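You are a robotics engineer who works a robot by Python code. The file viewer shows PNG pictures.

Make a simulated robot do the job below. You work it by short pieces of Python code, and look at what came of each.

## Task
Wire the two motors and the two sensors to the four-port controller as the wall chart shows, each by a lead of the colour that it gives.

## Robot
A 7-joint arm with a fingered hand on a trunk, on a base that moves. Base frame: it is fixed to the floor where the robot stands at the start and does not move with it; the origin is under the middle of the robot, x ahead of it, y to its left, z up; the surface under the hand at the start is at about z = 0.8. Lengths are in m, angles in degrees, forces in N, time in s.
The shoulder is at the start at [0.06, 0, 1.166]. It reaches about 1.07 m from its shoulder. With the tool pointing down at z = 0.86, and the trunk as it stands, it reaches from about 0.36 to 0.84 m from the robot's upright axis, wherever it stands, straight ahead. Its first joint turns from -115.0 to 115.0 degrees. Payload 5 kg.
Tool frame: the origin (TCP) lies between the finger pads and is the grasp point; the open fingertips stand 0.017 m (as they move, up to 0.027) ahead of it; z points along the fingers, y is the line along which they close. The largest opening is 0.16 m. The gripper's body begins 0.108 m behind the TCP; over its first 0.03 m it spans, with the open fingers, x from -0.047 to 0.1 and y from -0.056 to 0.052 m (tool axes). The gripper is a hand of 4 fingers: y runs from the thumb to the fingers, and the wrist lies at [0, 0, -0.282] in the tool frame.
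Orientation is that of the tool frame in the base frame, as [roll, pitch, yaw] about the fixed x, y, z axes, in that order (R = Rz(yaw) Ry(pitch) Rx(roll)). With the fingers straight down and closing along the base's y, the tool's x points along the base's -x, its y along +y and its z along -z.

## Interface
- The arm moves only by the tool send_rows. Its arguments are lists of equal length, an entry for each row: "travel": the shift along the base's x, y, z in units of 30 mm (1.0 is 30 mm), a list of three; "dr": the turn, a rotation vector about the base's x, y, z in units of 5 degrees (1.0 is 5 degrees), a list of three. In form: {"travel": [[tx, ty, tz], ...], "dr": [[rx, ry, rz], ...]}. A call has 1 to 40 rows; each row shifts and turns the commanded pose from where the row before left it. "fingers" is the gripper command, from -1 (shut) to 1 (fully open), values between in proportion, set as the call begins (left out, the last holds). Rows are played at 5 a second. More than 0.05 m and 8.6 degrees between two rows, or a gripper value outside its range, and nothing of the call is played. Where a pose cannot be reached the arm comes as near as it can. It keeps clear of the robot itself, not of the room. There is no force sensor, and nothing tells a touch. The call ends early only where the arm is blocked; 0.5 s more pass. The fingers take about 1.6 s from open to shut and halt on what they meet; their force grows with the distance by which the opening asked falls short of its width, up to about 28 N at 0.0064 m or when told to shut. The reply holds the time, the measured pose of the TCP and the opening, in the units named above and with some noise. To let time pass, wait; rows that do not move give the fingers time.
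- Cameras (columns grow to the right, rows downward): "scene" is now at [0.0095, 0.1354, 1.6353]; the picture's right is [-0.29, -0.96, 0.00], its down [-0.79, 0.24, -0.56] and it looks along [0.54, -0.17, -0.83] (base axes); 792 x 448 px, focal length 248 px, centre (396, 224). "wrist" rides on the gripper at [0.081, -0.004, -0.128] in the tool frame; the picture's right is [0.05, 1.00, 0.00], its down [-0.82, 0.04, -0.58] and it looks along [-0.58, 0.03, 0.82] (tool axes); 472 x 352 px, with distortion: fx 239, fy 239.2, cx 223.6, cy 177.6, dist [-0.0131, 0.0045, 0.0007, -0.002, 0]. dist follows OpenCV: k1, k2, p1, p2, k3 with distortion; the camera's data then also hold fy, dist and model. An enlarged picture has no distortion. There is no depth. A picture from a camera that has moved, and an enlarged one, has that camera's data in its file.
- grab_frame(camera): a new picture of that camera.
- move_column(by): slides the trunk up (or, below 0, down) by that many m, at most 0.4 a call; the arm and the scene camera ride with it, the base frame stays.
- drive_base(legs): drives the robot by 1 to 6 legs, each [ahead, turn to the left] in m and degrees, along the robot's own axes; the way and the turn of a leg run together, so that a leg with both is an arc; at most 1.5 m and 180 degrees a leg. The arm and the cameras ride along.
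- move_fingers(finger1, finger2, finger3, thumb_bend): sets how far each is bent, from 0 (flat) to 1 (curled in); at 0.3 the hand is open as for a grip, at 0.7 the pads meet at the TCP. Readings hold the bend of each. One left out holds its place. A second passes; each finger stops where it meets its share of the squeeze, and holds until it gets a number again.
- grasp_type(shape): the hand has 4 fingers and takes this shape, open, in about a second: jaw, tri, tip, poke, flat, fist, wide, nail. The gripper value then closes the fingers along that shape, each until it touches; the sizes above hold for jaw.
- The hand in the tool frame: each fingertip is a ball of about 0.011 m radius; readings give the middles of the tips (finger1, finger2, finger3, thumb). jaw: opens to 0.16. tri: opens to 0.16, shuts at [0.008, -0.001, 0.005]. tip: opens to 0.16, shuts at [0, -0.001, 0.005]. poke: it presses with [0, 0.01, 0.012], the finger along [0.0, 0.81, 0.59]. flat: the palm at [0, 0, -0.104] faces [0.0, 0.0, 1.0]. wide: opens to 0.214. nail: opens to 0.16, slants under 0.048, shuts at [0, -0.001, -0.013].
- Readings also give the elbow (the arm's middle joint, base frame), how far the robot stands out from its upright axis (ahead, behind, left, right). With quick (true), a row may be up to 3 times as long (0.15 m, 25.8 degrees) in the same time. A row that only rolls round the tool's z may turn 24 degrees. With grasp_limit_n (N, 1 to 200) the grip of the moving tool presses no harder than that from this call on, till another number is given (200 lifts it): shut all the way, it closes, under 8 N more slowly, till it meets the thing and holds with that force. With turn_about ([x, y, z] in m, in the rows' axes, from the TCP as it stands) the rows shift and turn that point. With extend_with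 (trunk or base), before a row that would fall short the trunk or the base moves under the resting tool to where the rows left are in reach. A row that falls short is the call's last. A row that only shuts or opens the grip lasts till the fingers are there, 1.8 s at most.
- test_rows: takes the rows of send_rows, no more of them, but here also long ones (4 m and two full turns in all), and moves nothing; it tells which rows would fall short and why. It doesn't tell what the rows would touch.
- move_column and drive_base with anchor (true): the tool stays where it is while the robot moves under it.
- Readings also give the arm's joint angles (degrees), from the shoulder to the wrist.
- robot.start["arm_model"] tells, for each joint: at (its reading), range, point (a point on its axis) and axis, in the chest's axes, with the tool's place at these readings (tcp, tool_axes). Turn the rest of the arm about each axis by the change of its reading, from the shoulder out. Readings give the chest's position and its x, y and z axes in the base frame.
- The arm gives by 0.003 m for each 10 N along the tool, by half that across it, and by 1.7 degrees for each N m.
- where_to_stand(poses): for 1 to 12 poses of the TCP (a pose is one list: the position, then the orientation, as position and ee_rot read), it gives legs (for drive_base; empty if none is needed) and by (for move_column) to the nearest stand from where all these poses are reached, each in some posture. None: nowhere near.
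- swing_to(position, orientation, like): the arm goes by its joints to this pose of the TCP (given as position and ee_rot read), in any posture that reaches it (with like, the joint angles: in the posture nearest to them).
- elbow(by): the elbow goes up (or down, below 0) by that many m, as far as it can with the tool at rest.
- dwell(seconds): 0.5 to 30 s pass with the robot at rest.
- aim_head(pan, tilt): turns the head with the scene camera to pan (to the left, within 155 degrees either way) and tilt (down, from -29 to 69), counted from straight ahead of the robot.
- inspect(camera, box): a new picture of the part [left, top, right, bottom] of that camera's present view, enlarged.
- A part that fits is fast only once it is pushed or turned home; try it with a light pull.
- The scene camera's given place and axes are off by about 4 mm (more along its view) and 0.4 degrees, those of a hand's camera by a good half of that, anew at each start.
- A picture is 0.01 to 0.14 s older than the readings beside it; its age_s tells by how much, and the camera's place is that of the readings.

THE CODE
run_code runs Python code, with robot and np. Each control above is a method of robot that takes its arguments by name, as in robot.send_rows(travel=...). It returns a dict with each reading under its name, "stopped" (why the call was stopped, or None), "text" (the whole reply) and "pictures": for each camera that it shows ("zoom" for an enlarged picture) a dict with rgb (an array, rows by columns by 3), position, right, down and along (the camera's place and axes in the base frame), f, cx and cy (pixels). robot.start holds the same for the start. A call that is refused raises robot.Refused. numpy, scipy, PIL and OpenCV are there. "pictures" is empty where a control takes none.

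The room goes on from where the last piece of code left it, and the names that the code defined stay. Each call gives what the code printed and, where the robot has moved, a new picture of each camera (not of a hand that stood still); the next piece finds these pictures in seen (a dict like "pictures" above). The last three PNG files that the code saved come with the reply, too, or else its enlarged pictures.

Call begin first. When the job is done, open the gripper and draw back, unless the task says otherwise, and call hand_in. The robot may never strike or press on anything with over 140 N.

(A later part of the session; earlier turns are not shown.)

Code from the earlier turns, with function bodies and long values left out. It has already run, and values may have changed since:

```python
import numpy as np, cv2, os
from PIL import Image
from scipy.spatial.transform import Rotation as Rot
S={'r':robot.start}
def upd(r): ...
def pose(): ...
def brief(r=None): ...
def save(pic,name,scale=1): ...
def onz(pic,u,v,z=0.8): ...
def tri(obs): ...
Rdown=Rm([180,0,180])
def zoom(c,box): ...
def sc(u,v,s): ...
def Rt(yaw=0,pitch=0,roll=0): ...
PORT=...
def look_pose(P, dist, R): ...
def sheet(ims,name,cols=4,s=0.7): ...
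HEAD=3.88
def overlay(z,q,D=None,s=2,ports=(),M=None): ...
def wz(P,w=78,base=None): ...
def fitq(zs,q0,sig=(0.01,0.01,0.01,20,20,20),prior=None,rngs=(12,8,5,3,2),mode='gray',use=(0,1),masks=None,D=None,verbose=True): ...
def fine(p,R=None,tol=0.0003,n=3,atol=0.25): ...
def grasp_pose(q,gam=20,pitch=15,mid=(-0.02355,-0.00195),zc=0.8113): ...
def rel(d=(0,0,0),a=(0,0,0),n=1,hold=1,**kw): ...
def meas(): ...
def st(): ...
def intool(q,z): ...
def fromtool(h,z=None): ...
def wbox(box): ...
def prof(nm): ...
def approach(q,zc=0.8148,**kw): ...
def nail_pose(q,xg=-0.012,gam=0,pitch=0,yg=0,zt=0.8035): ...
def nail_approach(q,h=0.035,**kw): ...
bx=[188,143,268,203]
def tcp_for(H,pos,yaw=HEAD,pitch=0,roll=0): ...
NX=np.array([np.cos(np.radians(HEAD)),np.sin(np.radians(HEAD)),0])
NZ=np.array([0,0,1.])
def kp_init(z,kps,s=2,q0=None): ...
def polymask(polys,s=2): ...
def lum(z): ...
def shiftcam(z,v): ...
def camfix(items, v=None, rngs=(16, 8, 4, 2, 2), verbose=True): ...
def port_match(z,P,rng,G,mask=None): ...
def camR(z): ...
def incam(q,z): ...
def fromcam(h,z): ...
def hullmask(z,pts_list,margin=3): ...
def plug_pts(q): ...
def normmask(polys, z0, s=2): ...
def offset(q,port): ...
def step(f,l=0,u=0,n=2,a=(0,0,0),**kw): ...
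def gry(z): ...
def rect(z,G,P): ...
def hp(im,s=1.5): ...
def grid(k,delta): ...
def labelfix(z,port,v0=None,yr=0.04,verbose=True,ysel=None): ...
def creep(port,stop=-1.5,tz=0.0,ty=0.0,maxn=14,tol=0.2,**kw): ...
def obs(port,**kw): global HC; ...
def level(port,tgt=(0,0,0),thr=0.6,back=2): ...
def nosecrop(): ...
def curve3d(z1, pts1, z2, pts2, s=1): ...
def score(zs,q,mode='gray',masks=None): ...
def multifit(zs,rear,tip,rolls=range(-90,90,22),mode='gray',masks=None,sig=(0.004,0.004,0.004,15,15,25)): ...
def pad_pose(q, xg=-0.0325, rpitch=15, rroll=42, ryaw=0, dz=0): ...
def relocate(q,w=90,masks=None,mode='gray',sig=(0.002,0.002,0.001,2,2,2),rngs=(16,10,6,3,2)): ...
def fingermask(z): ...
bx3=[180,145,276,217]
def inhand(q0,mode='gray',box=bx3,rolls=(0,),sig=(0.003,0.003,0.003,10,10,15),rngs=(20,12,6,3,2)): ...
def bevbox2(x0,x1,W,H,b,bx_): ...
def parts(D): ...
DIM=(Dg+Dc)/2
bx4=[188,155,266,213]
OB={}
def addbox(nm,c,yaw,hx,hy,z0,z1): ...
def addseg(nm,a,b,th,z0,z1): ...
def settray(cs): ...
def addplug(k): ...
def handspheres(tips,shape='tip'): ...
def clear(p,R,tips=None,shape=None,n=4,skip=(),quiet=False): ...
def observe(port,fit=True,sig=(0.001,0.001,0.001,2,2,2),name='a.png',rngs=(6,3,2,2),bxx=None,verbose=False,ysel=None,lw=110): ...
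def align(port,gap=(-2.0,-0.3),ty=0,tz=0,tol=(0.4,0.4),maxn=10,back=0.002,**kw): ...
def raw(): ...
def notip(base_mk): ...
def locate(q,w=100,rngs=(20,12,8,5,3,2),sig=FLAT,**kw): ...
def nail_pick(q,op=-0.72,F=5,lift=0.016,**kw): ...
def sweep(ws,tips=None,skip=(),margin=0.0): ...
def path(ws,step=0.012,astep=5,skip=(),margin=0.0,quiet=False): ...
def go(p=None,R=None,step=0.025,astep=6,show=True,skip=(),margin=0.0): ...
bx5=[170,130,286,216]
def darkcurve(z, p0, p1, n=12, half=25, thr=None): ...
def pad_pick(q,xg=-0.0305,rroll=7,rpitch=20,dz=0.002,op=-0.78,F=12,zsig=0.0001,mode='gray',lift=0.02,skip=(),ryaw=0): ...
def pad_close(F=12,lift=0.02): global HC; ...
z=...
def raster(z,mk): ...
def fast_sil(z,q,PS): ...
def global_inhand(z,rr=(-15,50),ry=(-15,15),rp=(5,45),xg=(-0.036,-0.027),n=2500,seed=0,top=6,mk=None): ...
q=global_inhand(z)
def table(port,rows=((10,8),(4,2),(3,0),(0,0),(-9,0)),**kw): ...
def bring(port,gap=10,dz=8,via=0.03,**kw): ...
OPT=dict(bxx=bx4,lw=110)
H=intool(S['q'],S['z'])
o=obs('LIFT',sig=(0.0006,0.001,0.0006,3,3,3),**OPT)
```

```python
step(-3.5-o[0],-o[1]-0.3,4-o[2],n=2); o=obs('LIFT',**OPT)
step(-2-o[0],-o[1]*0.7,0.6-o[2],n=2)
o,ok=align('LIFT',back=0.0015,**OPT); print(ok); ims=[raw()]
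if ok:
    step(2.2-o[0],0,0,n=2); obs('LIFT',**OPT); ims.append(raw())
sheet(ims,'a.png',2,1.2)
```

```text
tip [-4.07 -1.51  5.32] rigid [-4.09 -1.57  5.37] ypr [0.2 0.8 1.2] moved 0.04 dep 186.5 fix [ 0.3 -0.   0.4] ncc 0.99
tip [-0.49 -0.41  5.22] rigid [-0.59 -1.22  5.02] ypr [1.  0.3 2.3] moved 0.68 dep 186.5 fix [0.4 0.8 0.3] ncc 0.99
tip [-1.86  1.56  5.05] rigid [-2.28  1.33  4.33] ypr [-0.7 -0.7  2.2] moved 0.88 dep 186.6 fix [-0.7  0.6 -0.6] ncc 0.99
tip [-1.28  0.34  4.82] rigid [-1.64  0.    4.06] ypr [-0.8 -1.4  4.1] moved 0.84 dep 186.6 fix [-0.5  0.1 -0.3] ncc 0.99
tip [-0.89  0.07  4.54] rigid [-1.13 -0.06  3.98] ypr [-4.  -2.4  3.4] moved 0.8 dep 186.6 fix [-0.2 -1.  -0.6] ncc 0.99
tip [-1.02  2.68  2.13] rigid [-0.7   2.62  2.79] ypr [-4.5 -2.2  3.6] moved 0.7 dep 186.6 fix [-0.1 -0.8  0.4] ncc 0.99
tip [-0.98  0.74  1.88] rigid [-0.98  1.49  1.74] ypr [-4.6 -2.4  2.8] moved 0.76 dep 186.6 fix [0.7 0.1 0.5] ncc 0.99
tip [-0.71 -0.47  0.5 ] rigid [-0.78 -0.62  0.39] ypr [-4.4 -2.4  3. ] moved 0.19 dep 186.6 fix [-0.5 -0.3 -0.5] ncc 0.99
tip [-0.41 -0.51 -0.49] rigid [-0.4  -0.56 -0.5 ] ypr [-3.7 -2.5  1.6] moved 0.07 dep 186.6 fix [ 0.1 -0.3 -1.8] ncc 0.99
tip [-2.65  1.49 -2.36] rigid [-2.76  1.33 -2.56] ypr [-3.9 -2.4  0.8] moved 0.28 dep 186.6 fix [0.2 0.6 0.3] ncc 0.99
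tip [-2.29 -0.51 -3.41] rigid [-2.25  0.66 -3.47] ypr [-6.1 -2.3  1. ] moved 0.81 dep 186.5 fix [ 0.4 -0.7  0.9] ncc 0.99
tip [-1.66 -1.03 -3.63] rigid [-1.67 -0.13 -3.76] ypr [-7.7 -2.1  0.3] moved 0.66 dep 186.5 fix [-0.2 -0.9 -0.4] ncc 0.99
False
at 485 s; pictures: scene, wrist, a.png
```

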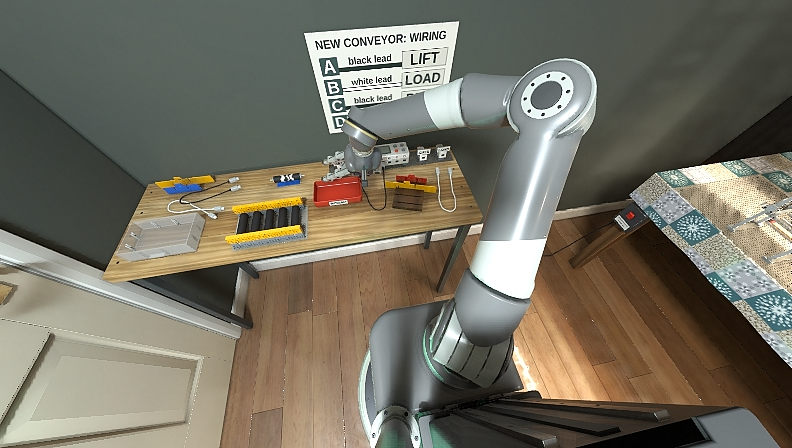

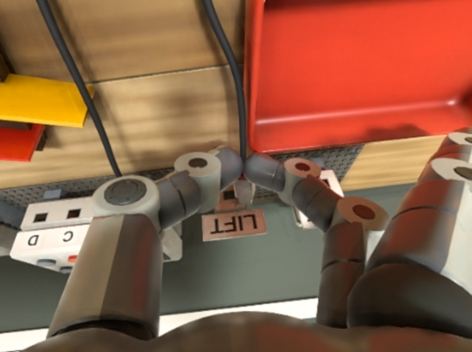

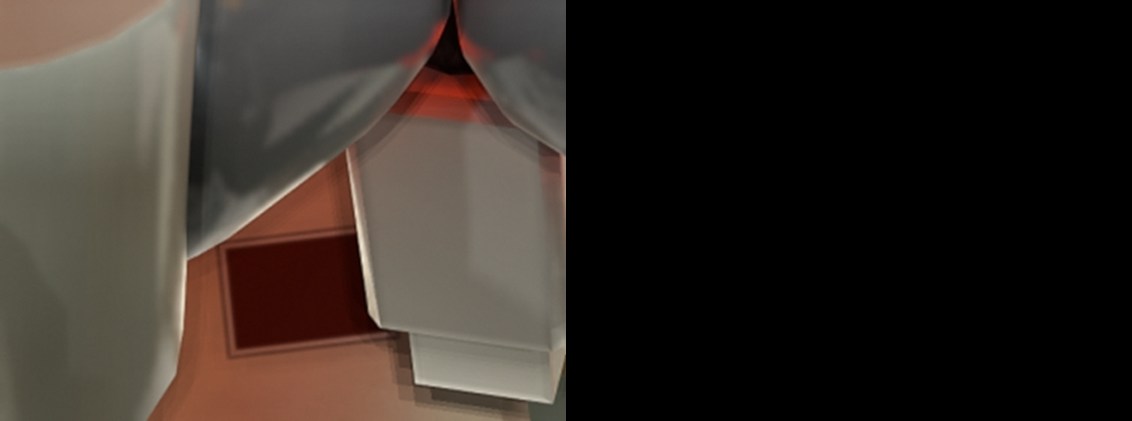

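```python
import inspect as _i
print(brief.__doc__)
try:
    print(pose())
except Exception as e: print(e)
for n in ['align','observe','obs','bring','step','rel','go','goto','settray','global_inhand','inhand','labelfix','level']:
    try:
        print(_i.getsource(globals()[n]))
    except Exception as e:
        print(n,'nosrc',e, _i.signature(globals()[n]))
```

```text
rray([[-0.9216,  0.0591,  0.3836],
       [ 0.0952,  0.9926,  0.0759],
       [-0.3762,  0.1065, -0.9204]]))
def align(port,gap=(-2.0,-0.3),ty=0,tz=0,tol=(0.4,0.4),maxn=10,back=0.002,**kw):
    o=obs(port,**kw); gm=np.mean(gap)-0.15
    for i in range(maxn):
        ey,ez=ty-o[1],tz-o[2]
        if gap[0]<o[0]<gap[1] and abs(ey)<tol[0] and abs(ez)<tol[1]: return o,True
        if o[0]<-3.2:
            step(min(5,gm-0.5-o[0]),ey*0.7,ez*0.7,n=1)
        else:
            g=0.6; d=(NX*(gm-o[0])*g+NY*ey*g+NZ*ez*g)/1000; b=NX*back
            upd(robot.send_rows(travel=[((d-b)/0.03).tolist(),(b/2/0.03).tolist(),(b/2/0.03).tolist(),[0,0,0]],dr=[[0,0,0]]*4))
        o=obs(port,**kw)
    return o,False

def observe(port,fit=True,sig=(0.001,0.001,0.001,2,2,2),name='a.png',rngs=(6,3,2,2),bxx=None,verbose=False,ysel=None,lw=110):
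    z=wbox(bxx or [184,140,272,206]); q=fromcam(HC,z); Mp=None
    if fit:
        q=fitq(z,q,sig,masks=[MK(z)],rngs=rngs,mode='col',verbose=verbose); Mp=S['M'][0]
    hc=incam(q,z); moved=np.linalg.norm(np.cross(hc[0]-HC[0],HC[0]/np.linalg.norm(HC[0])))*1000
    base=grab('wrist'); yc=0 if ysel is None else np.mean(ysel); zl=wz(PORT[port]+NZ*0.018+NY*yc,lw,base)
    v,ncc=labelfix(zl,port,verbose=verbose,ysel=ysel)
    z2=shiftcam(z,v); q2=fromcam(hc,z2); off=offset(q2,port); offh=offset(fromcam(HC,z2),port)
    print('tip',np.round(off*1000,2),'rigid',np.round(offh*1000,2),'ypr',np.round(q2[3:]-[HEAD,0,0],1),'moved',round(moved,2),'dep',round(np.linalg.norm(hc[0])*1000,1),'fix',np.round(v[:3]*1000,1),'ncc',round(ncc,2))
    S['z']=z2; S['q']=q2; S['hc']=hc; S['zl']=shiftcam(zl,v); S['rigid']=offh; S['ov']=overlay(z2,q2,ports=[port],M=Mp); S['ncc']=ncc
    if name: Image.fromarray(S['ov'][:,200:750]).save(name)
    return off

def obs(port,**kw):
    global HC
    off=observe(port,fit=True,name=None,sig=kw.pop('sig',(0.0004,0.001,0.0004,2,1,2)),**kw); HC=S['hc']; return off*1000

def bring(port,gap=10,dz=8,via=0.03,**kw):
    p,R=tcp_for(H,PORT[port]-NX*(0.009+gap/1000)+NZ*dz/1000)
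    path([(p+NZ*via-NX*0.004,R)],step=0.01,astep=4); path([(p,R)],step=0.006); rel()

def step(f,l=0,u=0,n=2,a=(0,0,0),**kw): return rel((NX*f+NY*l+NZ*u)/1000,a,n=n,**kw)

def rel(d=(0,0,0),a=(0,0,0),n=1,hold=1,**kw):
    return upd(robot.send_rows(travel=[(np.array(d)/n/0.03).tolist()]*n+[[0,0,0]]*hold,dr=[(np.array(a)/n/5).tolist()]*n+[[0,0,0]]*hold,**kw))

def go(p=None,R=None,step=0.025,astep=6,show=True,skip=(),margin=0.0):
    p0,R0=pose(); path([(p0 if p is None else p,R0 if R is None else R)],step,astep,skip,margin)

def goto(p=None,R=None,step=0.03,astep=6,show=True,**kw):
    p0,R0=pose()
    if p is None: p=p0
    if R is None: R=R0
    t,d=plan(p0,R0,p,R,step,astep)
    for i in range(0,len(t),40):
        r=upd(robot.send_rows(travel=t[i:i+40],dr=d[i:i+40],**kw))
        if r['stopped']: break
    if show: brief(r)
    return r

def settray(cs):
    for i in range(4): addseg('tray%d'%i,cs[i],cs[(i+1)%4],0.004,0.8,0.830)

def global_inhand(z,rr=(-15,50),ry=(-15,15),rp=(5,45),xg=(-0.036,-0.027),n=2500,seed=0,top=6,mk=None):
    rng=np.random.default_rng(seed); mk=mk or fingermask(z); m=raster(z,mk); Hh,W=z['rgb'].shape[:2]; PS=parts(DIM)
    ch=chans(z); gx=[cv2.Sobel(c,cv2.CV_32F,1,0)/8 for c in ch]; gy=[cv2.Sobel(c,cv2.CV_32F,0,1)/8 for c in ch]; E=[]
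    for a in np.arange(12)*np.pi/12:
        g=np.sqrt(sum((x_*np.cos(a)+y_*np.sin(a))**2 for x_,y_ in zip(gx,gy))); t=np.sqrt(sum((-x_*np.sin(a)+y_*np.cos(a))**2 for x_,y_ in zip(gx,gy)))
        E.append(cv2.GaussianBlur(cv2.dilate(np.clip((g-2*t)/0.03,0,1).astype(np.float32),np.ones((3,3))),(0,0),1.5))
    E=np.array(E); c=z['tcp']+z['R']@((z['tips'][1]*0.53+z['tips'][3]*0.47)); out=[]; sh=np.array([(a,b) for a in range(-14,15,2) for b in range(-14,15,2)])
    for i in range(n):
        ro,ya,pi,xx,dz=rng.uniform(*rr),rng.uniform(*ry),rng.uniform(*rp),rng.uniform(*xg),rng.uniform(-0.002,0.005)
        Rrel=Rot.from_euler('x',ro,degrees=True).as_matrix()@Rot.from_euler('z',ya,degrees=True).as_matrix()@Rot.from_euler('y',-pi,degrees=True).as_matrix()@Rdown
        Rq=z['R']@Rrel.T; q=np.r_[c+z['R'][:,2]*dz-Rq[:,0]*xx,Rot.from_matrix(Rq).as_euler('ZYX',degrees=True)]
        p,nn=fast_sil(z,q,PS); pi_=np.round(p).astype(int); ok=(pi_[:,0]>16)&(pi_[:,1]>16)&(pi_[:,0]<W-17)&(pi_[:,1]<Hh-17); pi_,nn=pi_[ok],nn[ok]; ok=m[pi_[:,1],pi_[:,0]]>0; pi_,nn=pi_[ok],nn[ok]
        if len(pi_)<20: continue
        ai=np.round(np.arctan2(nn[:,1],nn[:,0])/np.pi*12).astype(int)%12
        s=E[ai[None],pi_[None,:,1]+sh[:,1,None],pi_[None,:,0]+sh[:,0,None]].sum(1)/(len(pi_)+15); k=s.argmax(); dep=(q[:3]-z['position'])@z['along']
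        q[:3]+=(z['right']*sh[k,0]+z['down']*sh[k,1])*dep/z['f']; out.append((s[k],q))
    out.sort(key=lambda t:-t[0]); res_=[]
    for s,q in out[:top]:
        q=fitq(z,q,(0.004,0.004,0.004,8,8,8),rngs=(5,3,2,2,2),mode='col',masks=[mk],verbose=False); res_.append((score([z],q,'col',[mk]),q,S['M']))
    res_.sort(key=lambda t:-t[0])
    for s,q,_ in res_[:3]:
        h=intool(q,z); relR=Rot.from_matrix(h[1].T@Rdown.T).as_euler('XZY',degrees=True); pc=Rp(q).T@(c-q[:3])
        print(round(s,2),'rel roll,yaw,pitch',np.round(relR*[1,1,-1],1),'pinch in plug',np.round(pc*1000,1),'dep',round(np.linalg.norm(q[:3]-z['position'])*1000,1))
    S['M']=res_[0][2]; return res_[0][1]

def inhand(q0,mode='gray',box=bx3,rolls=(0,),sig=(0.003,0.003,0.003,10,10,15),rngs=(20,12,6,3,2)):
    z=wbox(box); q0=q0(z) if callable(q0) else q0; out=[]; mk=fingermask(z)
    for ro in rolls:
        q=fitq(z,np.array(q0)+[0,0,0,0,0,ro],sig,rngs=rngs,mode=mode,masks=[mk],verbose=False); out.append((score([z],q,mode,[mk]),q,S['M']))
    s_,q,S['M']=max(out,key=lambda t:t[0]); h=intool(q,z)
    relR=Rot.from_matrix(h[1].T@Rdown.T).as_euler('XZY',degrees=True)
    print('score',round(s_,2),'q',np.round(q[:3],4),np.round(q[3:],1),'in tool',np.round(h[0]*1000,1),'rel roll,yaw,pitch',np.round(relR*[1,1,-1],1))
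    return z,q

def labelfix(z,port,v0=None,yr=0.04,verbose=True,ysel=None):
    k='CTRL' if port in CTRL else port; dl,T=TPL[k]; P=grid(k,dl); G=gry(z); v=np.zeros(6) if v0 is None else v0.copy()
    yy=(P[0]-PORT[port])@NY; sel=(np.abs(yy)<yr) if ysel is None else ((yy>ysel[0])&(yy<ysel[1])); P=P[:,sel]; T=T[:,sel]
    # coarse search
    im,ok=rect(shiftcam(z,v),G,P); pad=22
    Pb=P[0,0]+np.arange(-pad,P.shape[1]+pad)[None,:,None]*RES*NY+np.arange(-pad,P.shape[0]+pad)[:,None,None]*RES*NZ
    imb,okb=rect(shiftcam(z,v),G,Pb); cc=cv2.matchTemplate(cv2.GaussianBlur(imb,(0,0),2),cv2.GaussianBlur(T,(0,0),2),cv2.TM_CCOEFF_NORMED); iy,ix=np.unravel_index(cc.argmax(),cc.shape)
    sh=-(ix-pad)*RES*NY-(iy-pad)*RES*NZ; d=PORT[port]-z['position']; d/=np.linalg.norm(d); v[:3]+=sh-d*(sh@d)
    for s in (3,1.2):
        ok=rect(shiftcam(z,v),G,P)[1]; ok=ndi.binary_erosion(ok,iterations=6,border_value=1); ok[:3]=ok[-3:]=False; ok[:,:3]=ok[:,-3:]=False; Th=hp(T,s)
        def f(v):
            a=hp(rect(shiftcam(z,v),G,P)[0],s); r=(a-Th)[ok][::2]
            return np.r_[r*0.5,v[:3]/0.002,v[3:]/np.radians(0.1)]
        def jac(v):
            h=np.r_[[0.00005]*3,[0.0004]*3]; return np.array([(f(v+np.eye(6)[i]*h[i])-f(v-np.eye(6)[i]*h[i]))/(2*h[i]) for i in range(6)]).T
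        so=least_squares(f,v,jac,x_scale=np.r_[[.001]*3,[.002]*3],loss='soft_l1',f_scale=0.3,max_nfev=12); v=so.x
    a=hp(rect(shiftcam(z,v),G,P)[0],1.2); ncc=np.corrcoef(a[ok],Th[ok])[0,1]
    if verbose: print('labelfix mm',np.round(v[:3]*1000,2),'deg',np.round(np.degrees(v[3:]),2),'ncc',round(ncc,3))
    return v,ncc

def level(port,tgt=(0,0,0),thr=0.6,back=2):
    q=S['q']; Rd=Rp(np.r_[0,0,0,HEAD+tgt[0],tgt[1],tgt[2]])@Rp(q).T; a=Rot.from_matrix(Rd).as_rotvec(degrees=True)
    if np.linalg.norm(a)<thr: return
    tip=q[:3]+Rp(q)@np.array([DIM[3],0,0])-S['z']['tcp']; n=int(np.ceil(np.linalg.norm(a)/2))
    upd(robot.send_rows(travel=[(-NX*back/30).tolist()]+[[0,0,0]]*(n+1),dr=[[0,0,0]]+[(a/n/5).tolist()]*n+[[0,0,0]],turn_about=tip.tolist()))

at 485 s; pictures: none, as the robot has not moved
```

```python
print(pose()[0], S['r'].get('opening'))
step(-3,0,10,n=3); print(pose()[0])
step(-5,0,12,n=3); print(pose()[0])
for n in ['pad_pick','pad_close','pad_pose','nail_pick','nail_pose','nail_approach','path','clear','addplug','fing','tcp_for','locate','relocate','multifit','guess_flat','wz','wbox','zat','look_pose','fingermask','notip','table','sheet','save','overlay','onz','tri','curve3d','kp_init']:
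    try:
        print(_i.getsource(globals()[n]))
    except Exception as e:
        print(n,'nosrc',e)
print(bx,bx3,bx4,bx5,DIM); print(list(OB))
```

```text
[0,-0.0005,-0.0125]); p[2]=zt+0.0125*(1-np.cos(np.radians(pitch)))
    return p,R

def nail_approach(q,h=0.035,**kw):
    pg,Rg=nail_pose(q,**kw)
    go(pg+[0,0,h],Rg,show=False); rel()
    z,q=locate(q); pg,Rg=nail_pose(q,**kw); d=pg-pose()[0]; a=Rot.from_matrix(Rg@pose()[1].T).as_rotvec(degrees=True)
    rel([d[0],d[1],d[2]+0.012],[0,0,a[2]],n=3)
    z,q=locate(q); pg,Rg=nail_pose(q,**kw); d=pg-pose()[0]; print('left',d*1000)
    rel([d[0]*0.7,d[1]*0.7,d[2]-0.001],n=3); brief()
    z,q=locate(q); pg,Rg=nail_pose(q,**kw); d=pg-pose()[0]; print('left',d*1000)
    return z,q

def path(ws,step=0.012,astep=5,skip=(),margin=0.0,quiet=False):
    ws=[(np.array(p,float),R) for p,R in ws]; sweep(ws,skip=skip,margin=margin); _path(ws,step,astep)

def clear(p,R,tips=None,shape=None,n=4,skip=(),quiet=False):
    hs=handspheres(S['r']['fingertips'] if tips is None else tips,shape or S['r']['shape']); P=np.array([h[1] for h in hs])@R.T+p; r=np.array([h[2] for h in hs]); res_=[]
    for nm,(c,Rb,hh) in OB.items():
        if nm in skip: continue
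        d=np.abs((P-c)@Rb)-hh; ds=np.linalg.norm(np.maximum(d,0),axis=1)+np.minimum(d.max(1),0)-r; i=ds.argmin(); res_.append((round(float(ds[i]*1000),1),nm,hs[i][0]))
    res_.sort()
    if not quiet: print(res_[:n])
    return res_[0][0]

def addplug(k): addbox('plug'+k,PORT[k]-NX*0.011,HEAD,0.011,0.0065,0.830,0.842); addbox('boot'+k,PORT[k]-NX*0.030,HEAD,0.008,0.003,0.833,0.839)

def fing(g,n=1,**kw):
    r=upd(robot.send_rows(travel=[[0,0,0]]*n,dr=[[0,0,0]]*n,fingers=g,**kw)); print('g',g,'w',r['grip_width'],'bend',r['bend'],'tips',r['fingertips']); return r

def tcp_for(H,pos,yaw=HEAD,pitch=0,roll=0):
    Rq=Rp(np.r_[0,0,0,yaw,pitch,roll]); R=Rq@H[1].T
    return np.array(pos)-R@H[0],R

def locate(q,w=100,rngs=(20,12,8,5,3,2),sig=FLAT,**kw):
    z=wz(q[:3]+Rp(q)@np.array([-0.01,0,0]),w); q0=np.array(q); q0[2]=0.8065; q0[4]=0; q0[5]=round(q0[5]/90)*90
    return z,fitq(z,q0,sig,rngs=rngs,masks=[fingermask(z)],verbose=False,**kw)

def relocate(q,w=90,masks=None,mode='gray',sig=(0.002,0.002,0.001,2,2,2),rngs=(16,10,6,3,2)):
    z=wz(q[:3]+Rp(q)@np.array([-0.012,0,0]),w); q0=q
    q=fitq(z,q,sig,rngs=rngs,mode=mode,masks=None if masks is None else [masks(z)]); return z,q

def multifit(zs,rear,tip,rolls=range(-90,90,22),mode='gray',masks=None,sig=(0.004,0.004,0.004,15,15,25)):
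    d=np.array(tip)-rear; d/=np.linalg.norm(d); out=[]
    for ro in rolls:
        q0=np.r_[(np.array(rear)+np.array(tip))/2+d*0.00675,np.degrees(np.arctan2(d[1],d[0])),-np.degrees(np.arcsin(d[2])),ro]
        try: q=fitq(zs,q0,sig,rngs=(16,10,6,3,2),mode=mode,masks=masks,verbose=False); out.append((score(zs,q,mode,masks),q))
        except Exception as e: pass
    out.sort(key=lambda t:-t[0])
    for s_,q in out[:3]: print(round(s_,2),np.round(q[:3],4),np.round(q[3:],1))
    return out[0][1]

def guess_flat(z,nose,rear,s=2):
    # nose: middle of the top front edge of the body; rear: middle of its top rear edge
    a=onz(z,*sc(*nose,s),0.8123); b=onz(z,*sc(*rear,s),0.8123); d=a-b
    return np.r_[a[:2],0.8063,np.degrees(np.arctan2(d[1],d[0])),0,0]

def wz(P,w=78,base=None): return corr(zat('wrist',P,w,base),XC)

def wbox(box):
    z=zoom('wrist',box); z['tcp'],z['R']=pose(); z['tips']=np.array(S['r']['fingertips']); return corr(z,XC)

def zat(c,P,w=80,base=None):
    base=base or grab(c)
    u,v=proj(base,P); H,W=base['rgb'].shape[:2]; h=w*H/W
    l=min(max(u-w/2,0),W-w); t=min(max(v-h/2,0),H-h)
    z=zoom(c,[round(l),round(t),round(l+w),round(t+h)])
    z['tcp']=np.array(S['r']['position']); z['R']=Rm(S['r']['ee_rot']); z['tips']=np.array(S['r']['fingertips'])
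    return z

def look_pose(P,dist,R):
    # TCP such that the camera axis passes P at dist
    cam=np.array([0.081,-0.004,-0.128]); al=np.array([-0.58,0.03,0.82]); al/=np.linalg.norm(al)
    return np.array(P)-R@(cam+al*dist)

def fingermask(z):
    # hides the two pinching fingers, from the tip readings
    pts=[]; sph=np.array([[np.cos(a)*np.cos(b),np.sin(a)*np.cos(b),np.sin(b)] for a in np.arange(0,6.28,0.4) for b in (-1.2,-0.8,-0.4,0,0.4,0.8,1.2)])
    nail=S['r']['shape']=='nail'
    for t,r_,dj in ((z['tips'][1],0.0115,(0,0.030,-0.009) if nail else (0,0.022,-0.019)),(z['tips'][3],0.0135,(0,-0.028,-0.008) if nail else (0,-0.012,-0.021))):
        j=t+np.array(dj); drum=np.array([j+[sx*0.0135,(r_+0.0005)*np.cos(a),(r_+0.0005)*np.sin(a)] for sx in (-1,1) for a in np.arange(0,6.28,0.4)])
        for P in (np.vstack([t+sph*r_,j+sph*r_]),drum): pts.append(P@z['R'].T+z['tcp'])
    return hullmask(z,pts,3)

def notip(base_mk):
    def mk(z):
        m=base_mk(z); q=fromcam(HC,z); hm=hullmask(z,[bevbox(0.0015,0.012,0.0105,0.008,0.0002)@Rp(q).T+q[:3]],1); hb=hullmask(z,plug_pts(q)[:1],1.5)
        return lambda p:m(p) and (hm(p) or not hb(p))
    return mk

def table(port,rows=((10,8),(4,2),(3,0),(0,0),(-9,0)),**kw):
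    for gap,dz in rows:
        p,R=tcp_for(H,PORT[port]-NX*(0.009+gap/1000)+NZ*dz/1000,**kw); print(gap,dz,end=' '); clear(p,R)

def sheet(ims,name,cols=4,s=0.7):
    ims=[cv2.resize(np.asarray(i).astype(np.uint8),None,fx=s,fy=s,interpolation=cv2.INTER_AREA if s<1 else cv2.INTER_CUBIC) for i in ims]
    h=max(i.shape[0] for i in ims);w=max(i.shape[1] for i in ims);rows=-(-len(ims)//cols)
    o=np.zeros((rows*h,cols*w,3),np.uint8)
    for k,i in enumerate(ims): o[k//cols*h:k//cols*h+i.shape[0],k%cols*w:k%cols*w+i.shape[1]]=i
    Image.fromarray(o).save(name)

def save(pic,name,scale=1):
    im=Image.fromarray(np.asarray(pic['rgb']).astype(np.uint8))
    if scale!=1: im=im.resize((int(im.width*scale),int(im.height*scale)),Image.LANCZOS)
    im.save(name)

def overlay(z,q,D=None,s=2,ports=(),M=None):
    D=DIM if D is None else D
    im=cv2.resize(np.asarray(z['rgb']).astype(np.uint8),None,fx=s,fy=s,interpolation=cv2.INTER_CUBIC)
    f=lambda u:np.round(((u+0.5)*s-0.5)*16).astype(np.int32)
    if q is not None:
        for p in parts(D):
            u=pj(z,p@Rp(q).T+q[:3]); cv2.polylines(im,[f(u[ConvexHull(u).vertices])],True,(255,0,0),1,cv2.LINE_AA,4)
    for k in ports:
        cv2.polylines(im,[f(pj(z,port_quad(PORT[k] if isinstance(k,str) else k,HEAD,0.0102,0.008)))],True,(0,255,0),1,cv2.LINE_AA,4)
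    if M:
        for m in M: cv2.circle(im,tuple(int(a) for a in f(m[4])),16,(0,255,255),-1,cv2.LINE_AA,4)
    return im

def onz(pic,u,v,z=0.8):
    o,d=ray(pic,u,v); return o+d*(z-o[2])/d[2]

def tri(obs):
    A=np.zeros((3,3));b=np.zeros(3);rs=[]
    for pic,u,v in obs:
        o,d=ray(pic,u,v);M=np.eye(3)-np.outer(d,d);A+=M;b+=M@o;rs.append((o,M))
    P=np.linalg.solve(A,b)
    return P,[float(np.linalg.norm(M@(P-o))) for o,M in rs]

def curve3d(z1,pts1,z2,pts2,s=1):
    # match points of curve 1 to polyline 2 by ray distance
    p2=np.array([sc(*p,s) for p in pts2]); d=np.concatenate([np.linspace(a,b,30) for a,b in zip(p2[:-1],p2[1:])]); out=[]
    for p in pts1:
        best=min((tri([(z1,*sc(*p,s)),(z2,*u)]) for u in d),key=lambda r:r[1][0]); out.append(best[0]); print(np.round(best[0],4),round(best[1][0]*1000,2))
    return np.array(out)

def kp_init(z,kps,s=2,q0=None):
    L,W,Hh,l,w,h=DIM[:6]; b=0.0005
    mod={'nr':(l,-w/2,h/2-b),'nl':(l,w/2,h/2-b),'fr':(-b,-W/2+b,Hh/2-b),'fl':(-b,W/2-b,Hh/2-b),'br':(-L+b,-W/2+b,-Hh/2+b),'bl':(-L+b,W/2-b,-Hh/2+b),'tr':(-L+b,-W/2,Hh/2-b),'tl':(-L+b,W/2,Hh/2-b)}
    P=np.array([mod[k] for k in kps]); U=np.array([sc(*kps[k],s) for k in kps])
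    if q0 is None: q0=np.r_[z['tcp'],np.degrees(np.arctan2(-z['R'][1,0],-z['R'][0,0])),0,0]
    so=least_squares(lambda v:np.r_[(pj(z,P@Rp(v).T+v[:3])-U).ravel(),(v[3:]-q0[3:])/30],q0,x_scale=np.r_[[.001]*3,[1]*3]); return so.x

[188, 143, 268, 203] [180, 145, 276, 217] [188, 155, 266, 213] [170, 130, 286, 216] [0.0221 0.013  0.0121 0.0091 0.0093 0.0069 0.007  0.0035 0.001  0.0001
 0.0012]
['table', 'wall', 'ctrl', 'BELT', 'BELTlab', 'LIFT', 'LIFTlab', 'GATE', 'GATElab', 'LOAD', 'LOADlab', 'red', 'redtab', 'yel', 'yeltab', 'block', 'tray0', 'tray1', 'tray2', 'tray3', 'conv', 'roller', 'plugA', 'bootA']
at 488 s; pictures: scene, wrist
```

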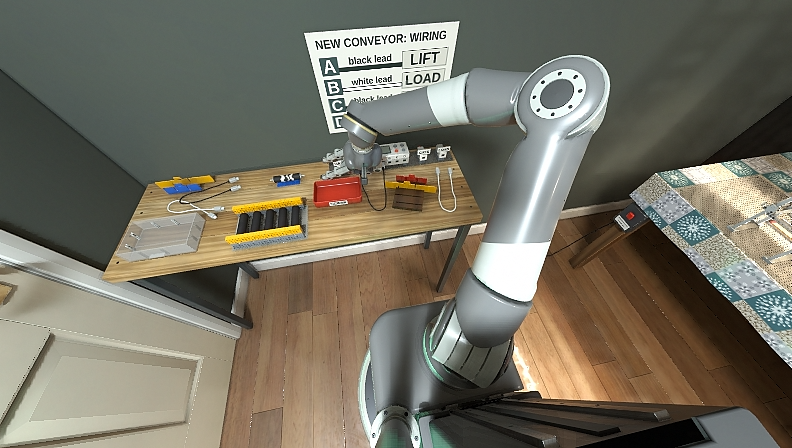

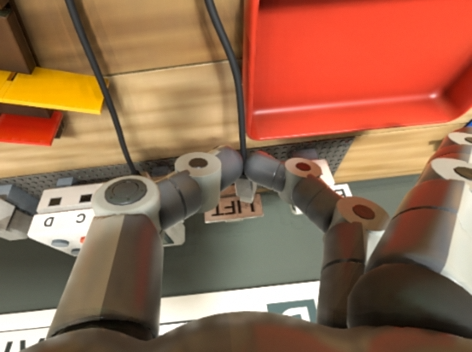

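```python
brief(); print(S['r']['fingertips'],S['r']['bend'],S['r']['grip_width'])
z=wbox(bx4); q=global_inhand(z)
Image.fromarray(overlay(z,q,M=S['M'][0])).save('a.png')
save(z,'b.png',2)
zw=wbox([0,0,472,352]); save(zw,'c.png',2)
```

```text
t 487.5 pos [0.5787, -0.159, 0.8566] rot [173.8, 22.0, 174.1] w 0.1195 stop None J [39.8, 42.2, 73.2, 110.6, -82.3, 57.4, -33.2] elbow [0.2427, -0.4619, 1.265]
[[0.0303, 0.1281, -0.0173], [0.0003, 0.0216, -0.0005], [-0.03, 0.1293, -0.0189], [-0.0001, -0.0021, 0.0]] [0.0, 0.67, 0.0, 0.73] 0.1195
0.93 rel roll,yaw,pitch [-19.3 -10.1  12.2] pinch in plug [-29.3  -0.9   4.8] dep 180.8
0.9 rel roll,yaw,pitch [-19.  -10.2  12.7] pinch in plug [-29.8  -0.9   4.8] dep 181.2
0.78 rel roll,yaw,pitch [-17.7 -10.   16.1] pinch in plug [-31.7  -1.2   3.9] dep 183.1
at 488 s; pictures: a.png, b.png, c.png
```

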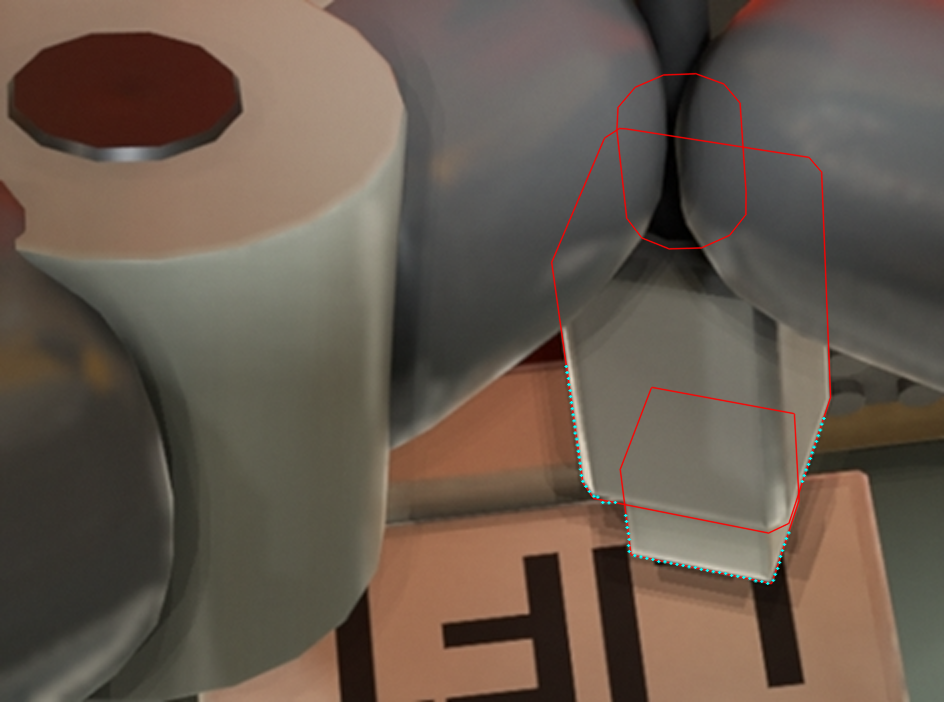

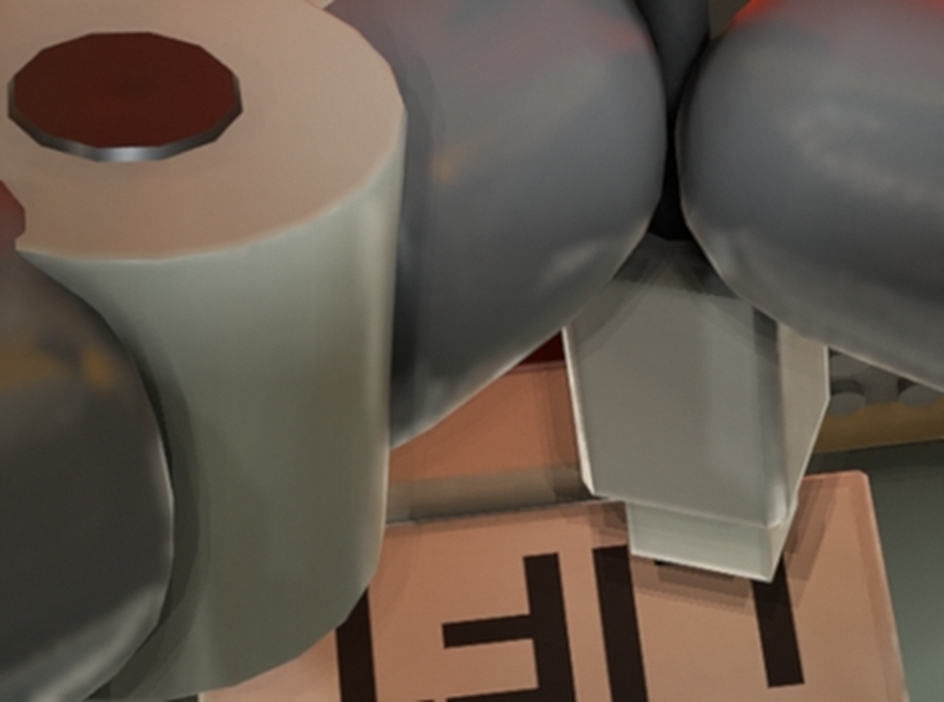

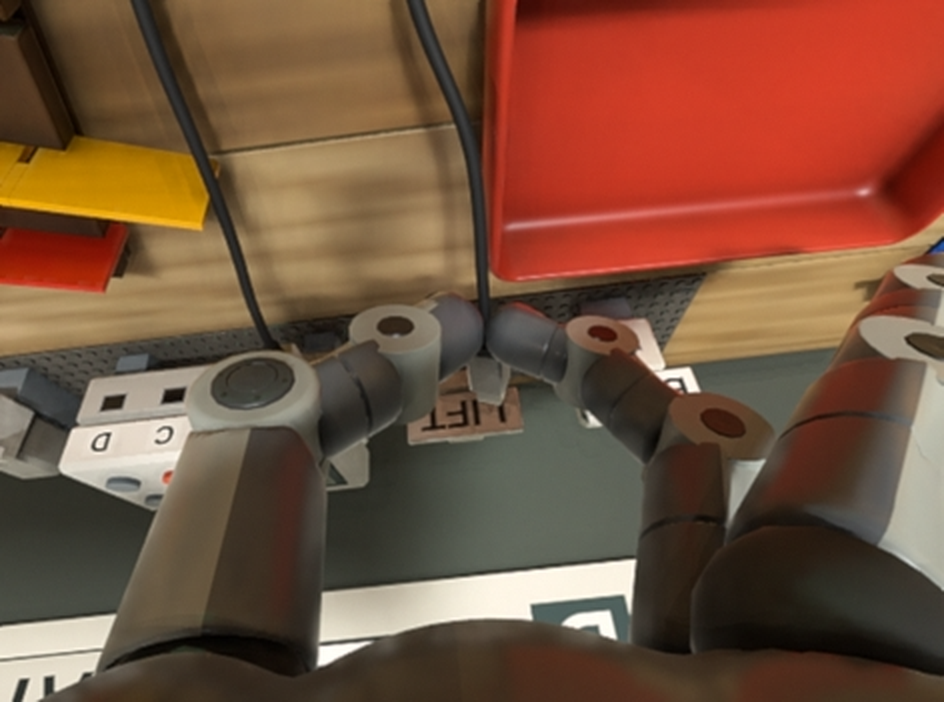

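```python
HC=incam(q,z); H=intool(q,z)
for p in [(495,260),(490,120),(488,5),(520,281),(700,262),(890,247)]:
    print(p,np.round(onz(zw,*sc(*p,2),0.830),4))
zs=zoom('scene',[300,160,400,220]); save(zs,'a.png',1.5); print(zs['rgb'].shape)
table('LIFT')
print(OB['tray0'],OB['tray3'])
```

```text
(495, 260) [ 0.572  -0.1399  0.83  ]
(490, 120) [ 0.5205 -0.1451  0.83  ]
(488, 5) [ 0.495  -0.1472  0.83  ]
(520, 281) [ 0.5842 -0.1296  0.83  ]
(700, 262) [ 0.5812 -0.0622  0.83  ]
(890, 247) [0.5809 0.0111 0.83  ]
(448, 792, 3)
10 8 [(0.5, 'BELTlab', 'f3_drum1'), (2.6, 'tray2', 'f2nail'), (2.6, 'tray3', 'f2nail'), (6.5, 'table', 'f1_0')]
4 2 [(-2.9, 'BELTlab', 'f3_1'), (-1.1, 'tray2', 'f2_0'), (-0.3, 'tray3', 'f2_0'), (0.5, 'table', 'f1_0')]
3 0 [(-3.8, 'BELTlab', 'f3_1'), (-2.6, 'tray2', 'f2_0'), (-1.5, 'table', 'f1_0'), (-1.5, 'tray3', 'f2_0')]
0 0 [(-6.3, 'BELTlab', 'f3_1'), (-4.8, 'tray2', 'f1_0'), (-1.5, 'table', 'f1_0'), (0.6, 'tray3', 'f2_0')]
-9 0 [(-13.8, 'tray2', 'f1_0'), (-12.9, 'BELTlab', 'f3_1'), (-1.5, 'table', 'f1_0'), (3.6, 'BELT', 'f3_1')]
(array([ 0.486 , -0.0767,  0.815 ]), array([[-0.0269, -0.9996,  0.    ],
       [ 0.9996, -0.0269,  0.    ],
       [ 0.    ,  0.    ,  1.    ]]), array([0.0777, 0.002 , 0.015 ])) (array([ 0.5362, -0.1521,  0.815 ]), array([[-0.9989,  0.046 ,  0.    ],
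       [-0.046 , -0.9989, -0.    ],
       [-0.    ,  0.    ,  1.    ]]), array([0.0482, 0.002 , 0.015 ]))
at 488 s; pictures: a.png
```

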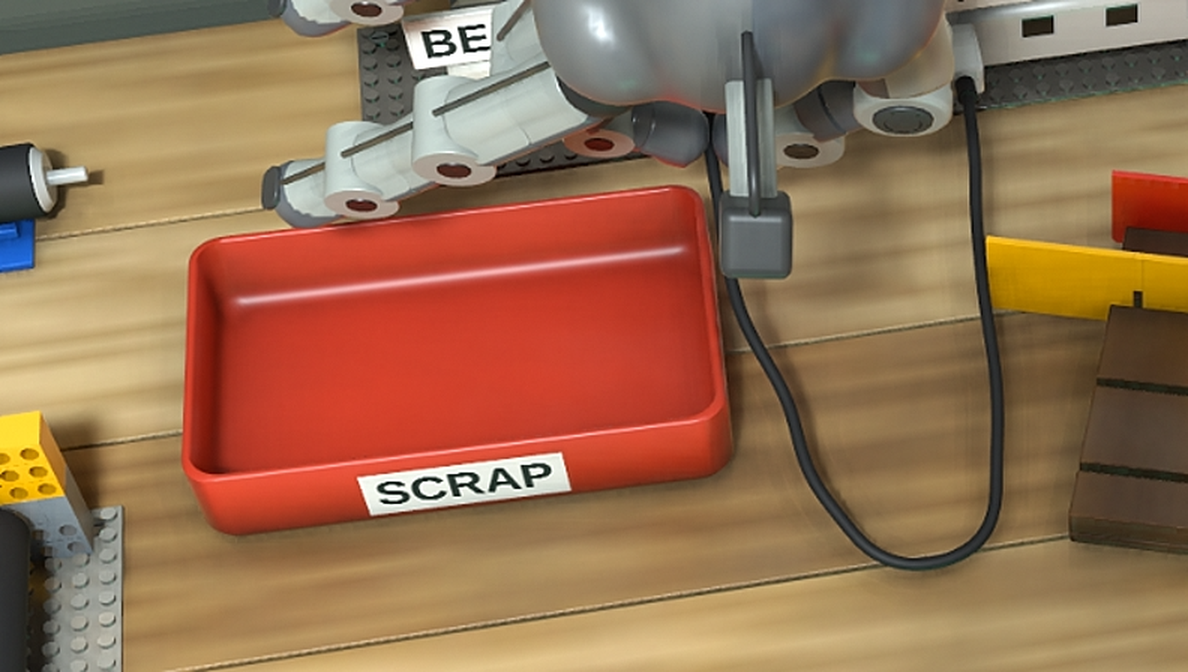

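```python
TC=np.array([(0.489,-0.1475),(0.484,0.008),(0.5805,0.016),(0.585,-0.139)]); settray(TC)
p,R=pose(); print(fromtool(H,z)[:3])
go(p+np.array([-0.030,0.03,0.0]),R); go(pose()[0]+[0,0,-0.010],R); rel()
z=wbox(bx4); q=fitq(z,fromcam(HC,z),(0.002,0.002,0.002,5,5,8),masks=[fingermask(z)],rngs=(8,5,3,2),mode='col',verbose=False); HC=incam(q,z); H=intool(q,z)
def relang(h): return np.round(Rot.from_matrix(h[1].T@Rdown.T).as_euler('XZY',degrees=True)*[1,1,-1],1)
print(q,relang(H)); ims=[overlay(z,q,s=1)]
r=upd(robot.move_fingers(finger2=0.9,thumb_bend=0.72)); print(r['bend'],r['fingertips'])
z=wbox(bx4); ims.append(z['rgb'])
sheet(ims,'a.png',2,1)
```

```text
[ 0.6083 -0.143   0.8593]
t 488.3 pos [0.5472, -0.1279, 0.8561] rot [173.8, 22.2, 174.1] w 0.1195 stop None J [37.2, 39.7, 73.9, 113.9, -82.5, 57.1, -27.1] elbow [0.2365, -0.4455, 1.277]
t 489.0 pos [0.549, -0.1288, 0.8452] rot [173.7, 21.9, 174.1] w 0.1195 stop None J [36.3, 40.4, 72.6, 114.1, -83.5, 56.2, -26.0] elbow [0.2413, -0.4395, 1.2727]
[  0.5786  -0.1137   0.8488   5.5502 -10.6944  24.3789] [-20.3 -10.   12.2]
[0.0, 0.73, 0.0, 0.71] [[0.0303, 0.1281, -0.0173], [0.0002, 0.0099, -0.005], [-0.03, 0.1293, -0.0189], [-0.0004, -0.0093, 0.0022]]
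at 491 s; pictures: scene, wrist, a.png
```

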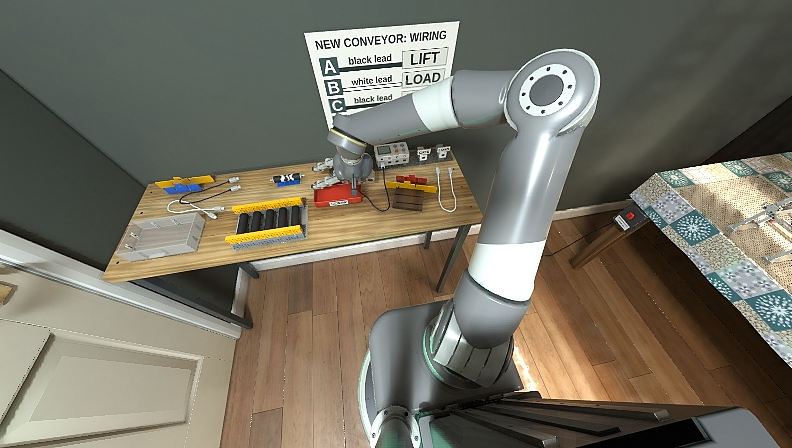

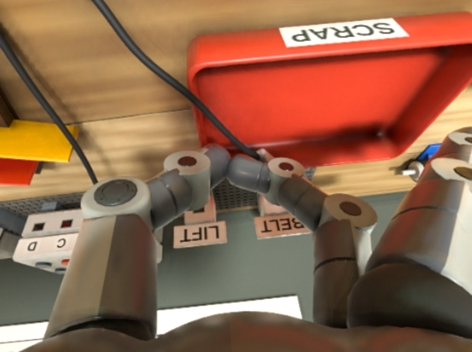

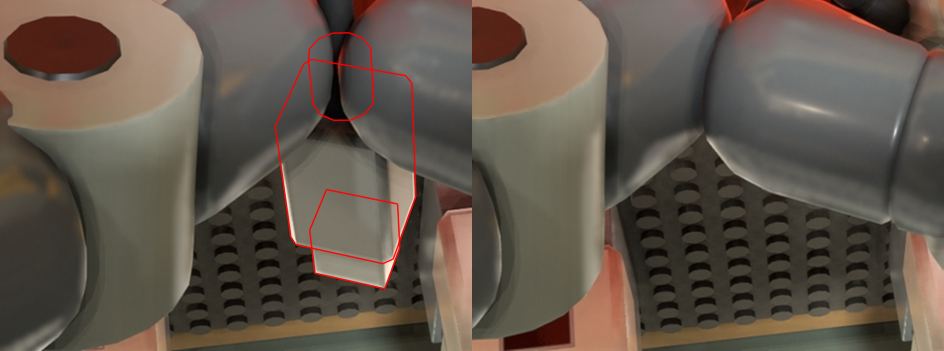

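```python
rel([0,0,0.03],n=3)
upd(robot.grasp_type(shape='tip'))
go(look_pose([0.56,-0.09,0.81],0.22,Rt(HEAD+10,10)),Rt(HEAD+10,10)); rel()
z1=wz(np.array([0.56,-0.09,0.81]),140); save(z1,'a.png',2)
```

```text
t 494.6 pos [0.5076, -0.11, 0.8525] rot [180.0, 9.9, -166.3] w 0.1596 stop None J [32.7, 43.6, 74.9, 107.6, -74.5, 71.5, -57.7] elbow [0.2631, -0.4355, 1.2561]
at 495 s; pictures: scene, wrist, a.png
```

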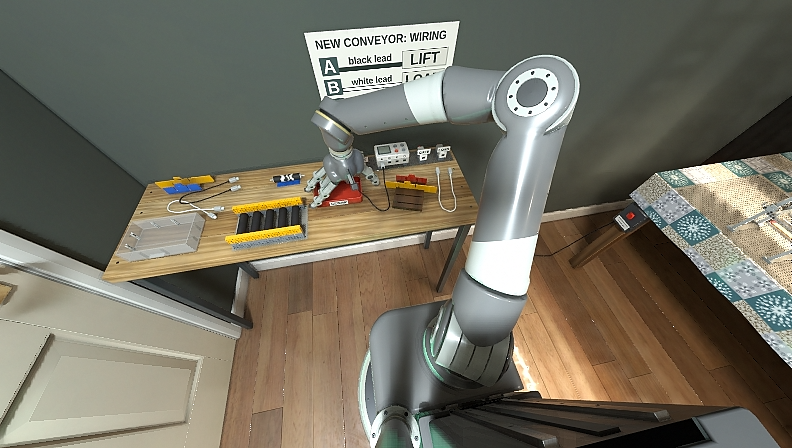

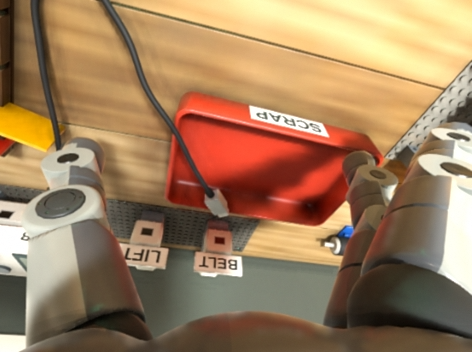

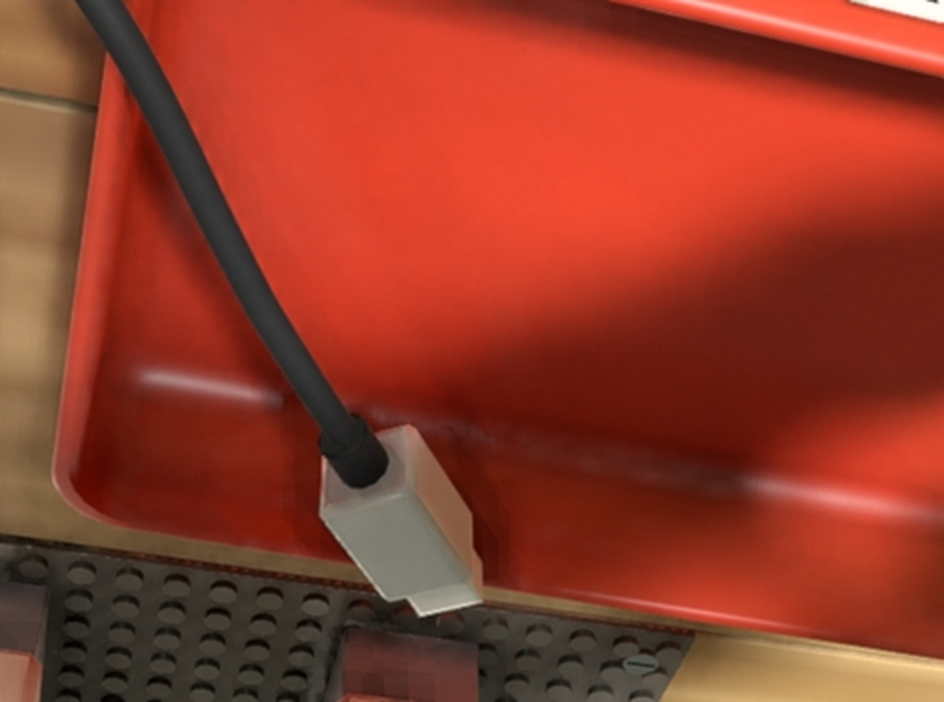

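```python
Pq=onz(z1,*sc(400,520,2),0.835); print(Pq)
za=wz(Pq,80)
go(pose()[0]+[0.02,0.04,0.015],Rt(HEAD+25,12)); rel()
zb=wz(Pq,80)
sheet([za['rgb'],zb['rgb']],'a.png',2,1.3)
```

```text
[ 0.5679 -0.0987  0.835 ]
t 496.1 pos [0.5271, -0.0687, 0.8668] rot [-179.9, 12.0, -150.9] w 0.1596 stop None J [29.1, 46.6, 75.8, 102.6, -76.0, 72.3, -72.5] elbow [0.2791, -0.4244, 1.245]
at 497 s; pictures: scene, wrist, a.png
```

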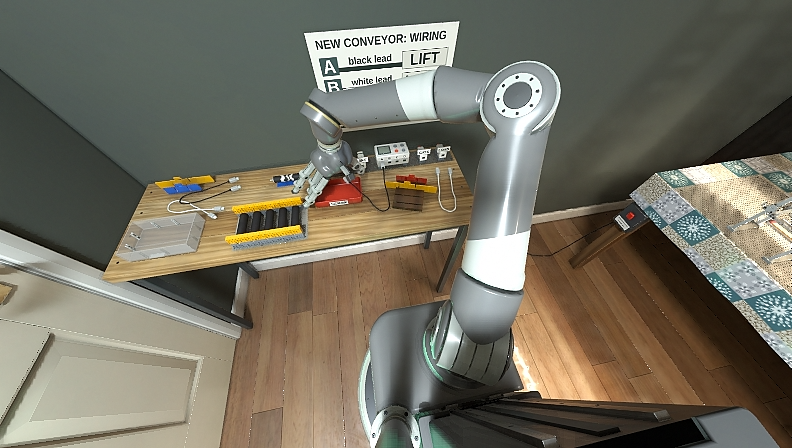

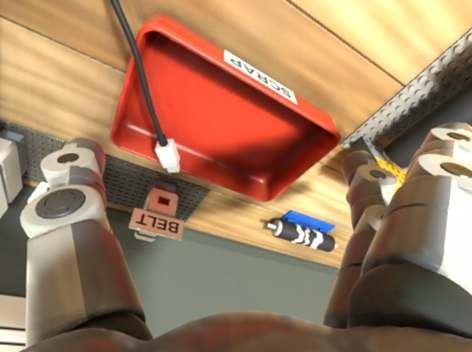

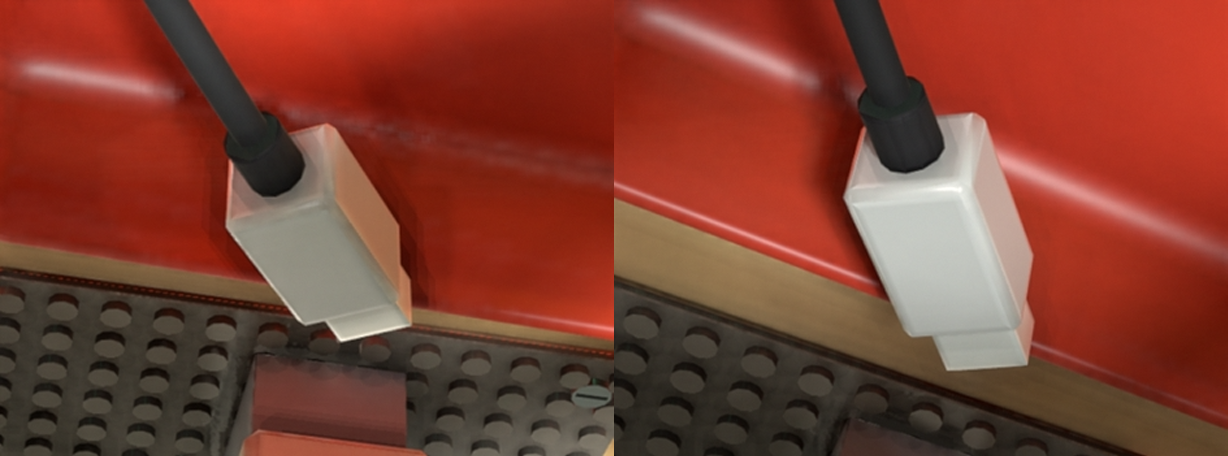

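```python
s=1.3; o=za['rgb'].shape[1]*s
def T2(a,b,za=za,zb=zb): return tri([(za,*sc(*a,s)),(zb,*sc(b[0]-o,b[1],s))])
rear=T2((275,168),(905,148)); tip=T2((378,318),(992,350)); print(rear,tip)
q=multifit([za,zb],rear[0],tip[0],rolls=range(-40,50,15),mode='col')
sheet([overlay(za,q,s=1),overlay(zb,q,s=1)],'a.png',2,1.3)
```

```text
(array([ 0.5574, -0.1065,  0.836 ]), [0.00011941519669731145, 0.00011941519669730816]) (array([ 0.5762, -0.0888,  0.8392]), [9.366726909355386e-05, 9.36672690935846e-05])
0.64 [ 0.5731 -0.093   0.8363] [37.2  5.3 -1.4]
0.64 [ 0.5731 -0.093   0.8363] [37.2  5.3 -1.4]
0.64 [ 0.573  -0.0931  0.8364] [37.1  5.4 -2. ]
at 497 s; pictures: a.png
```

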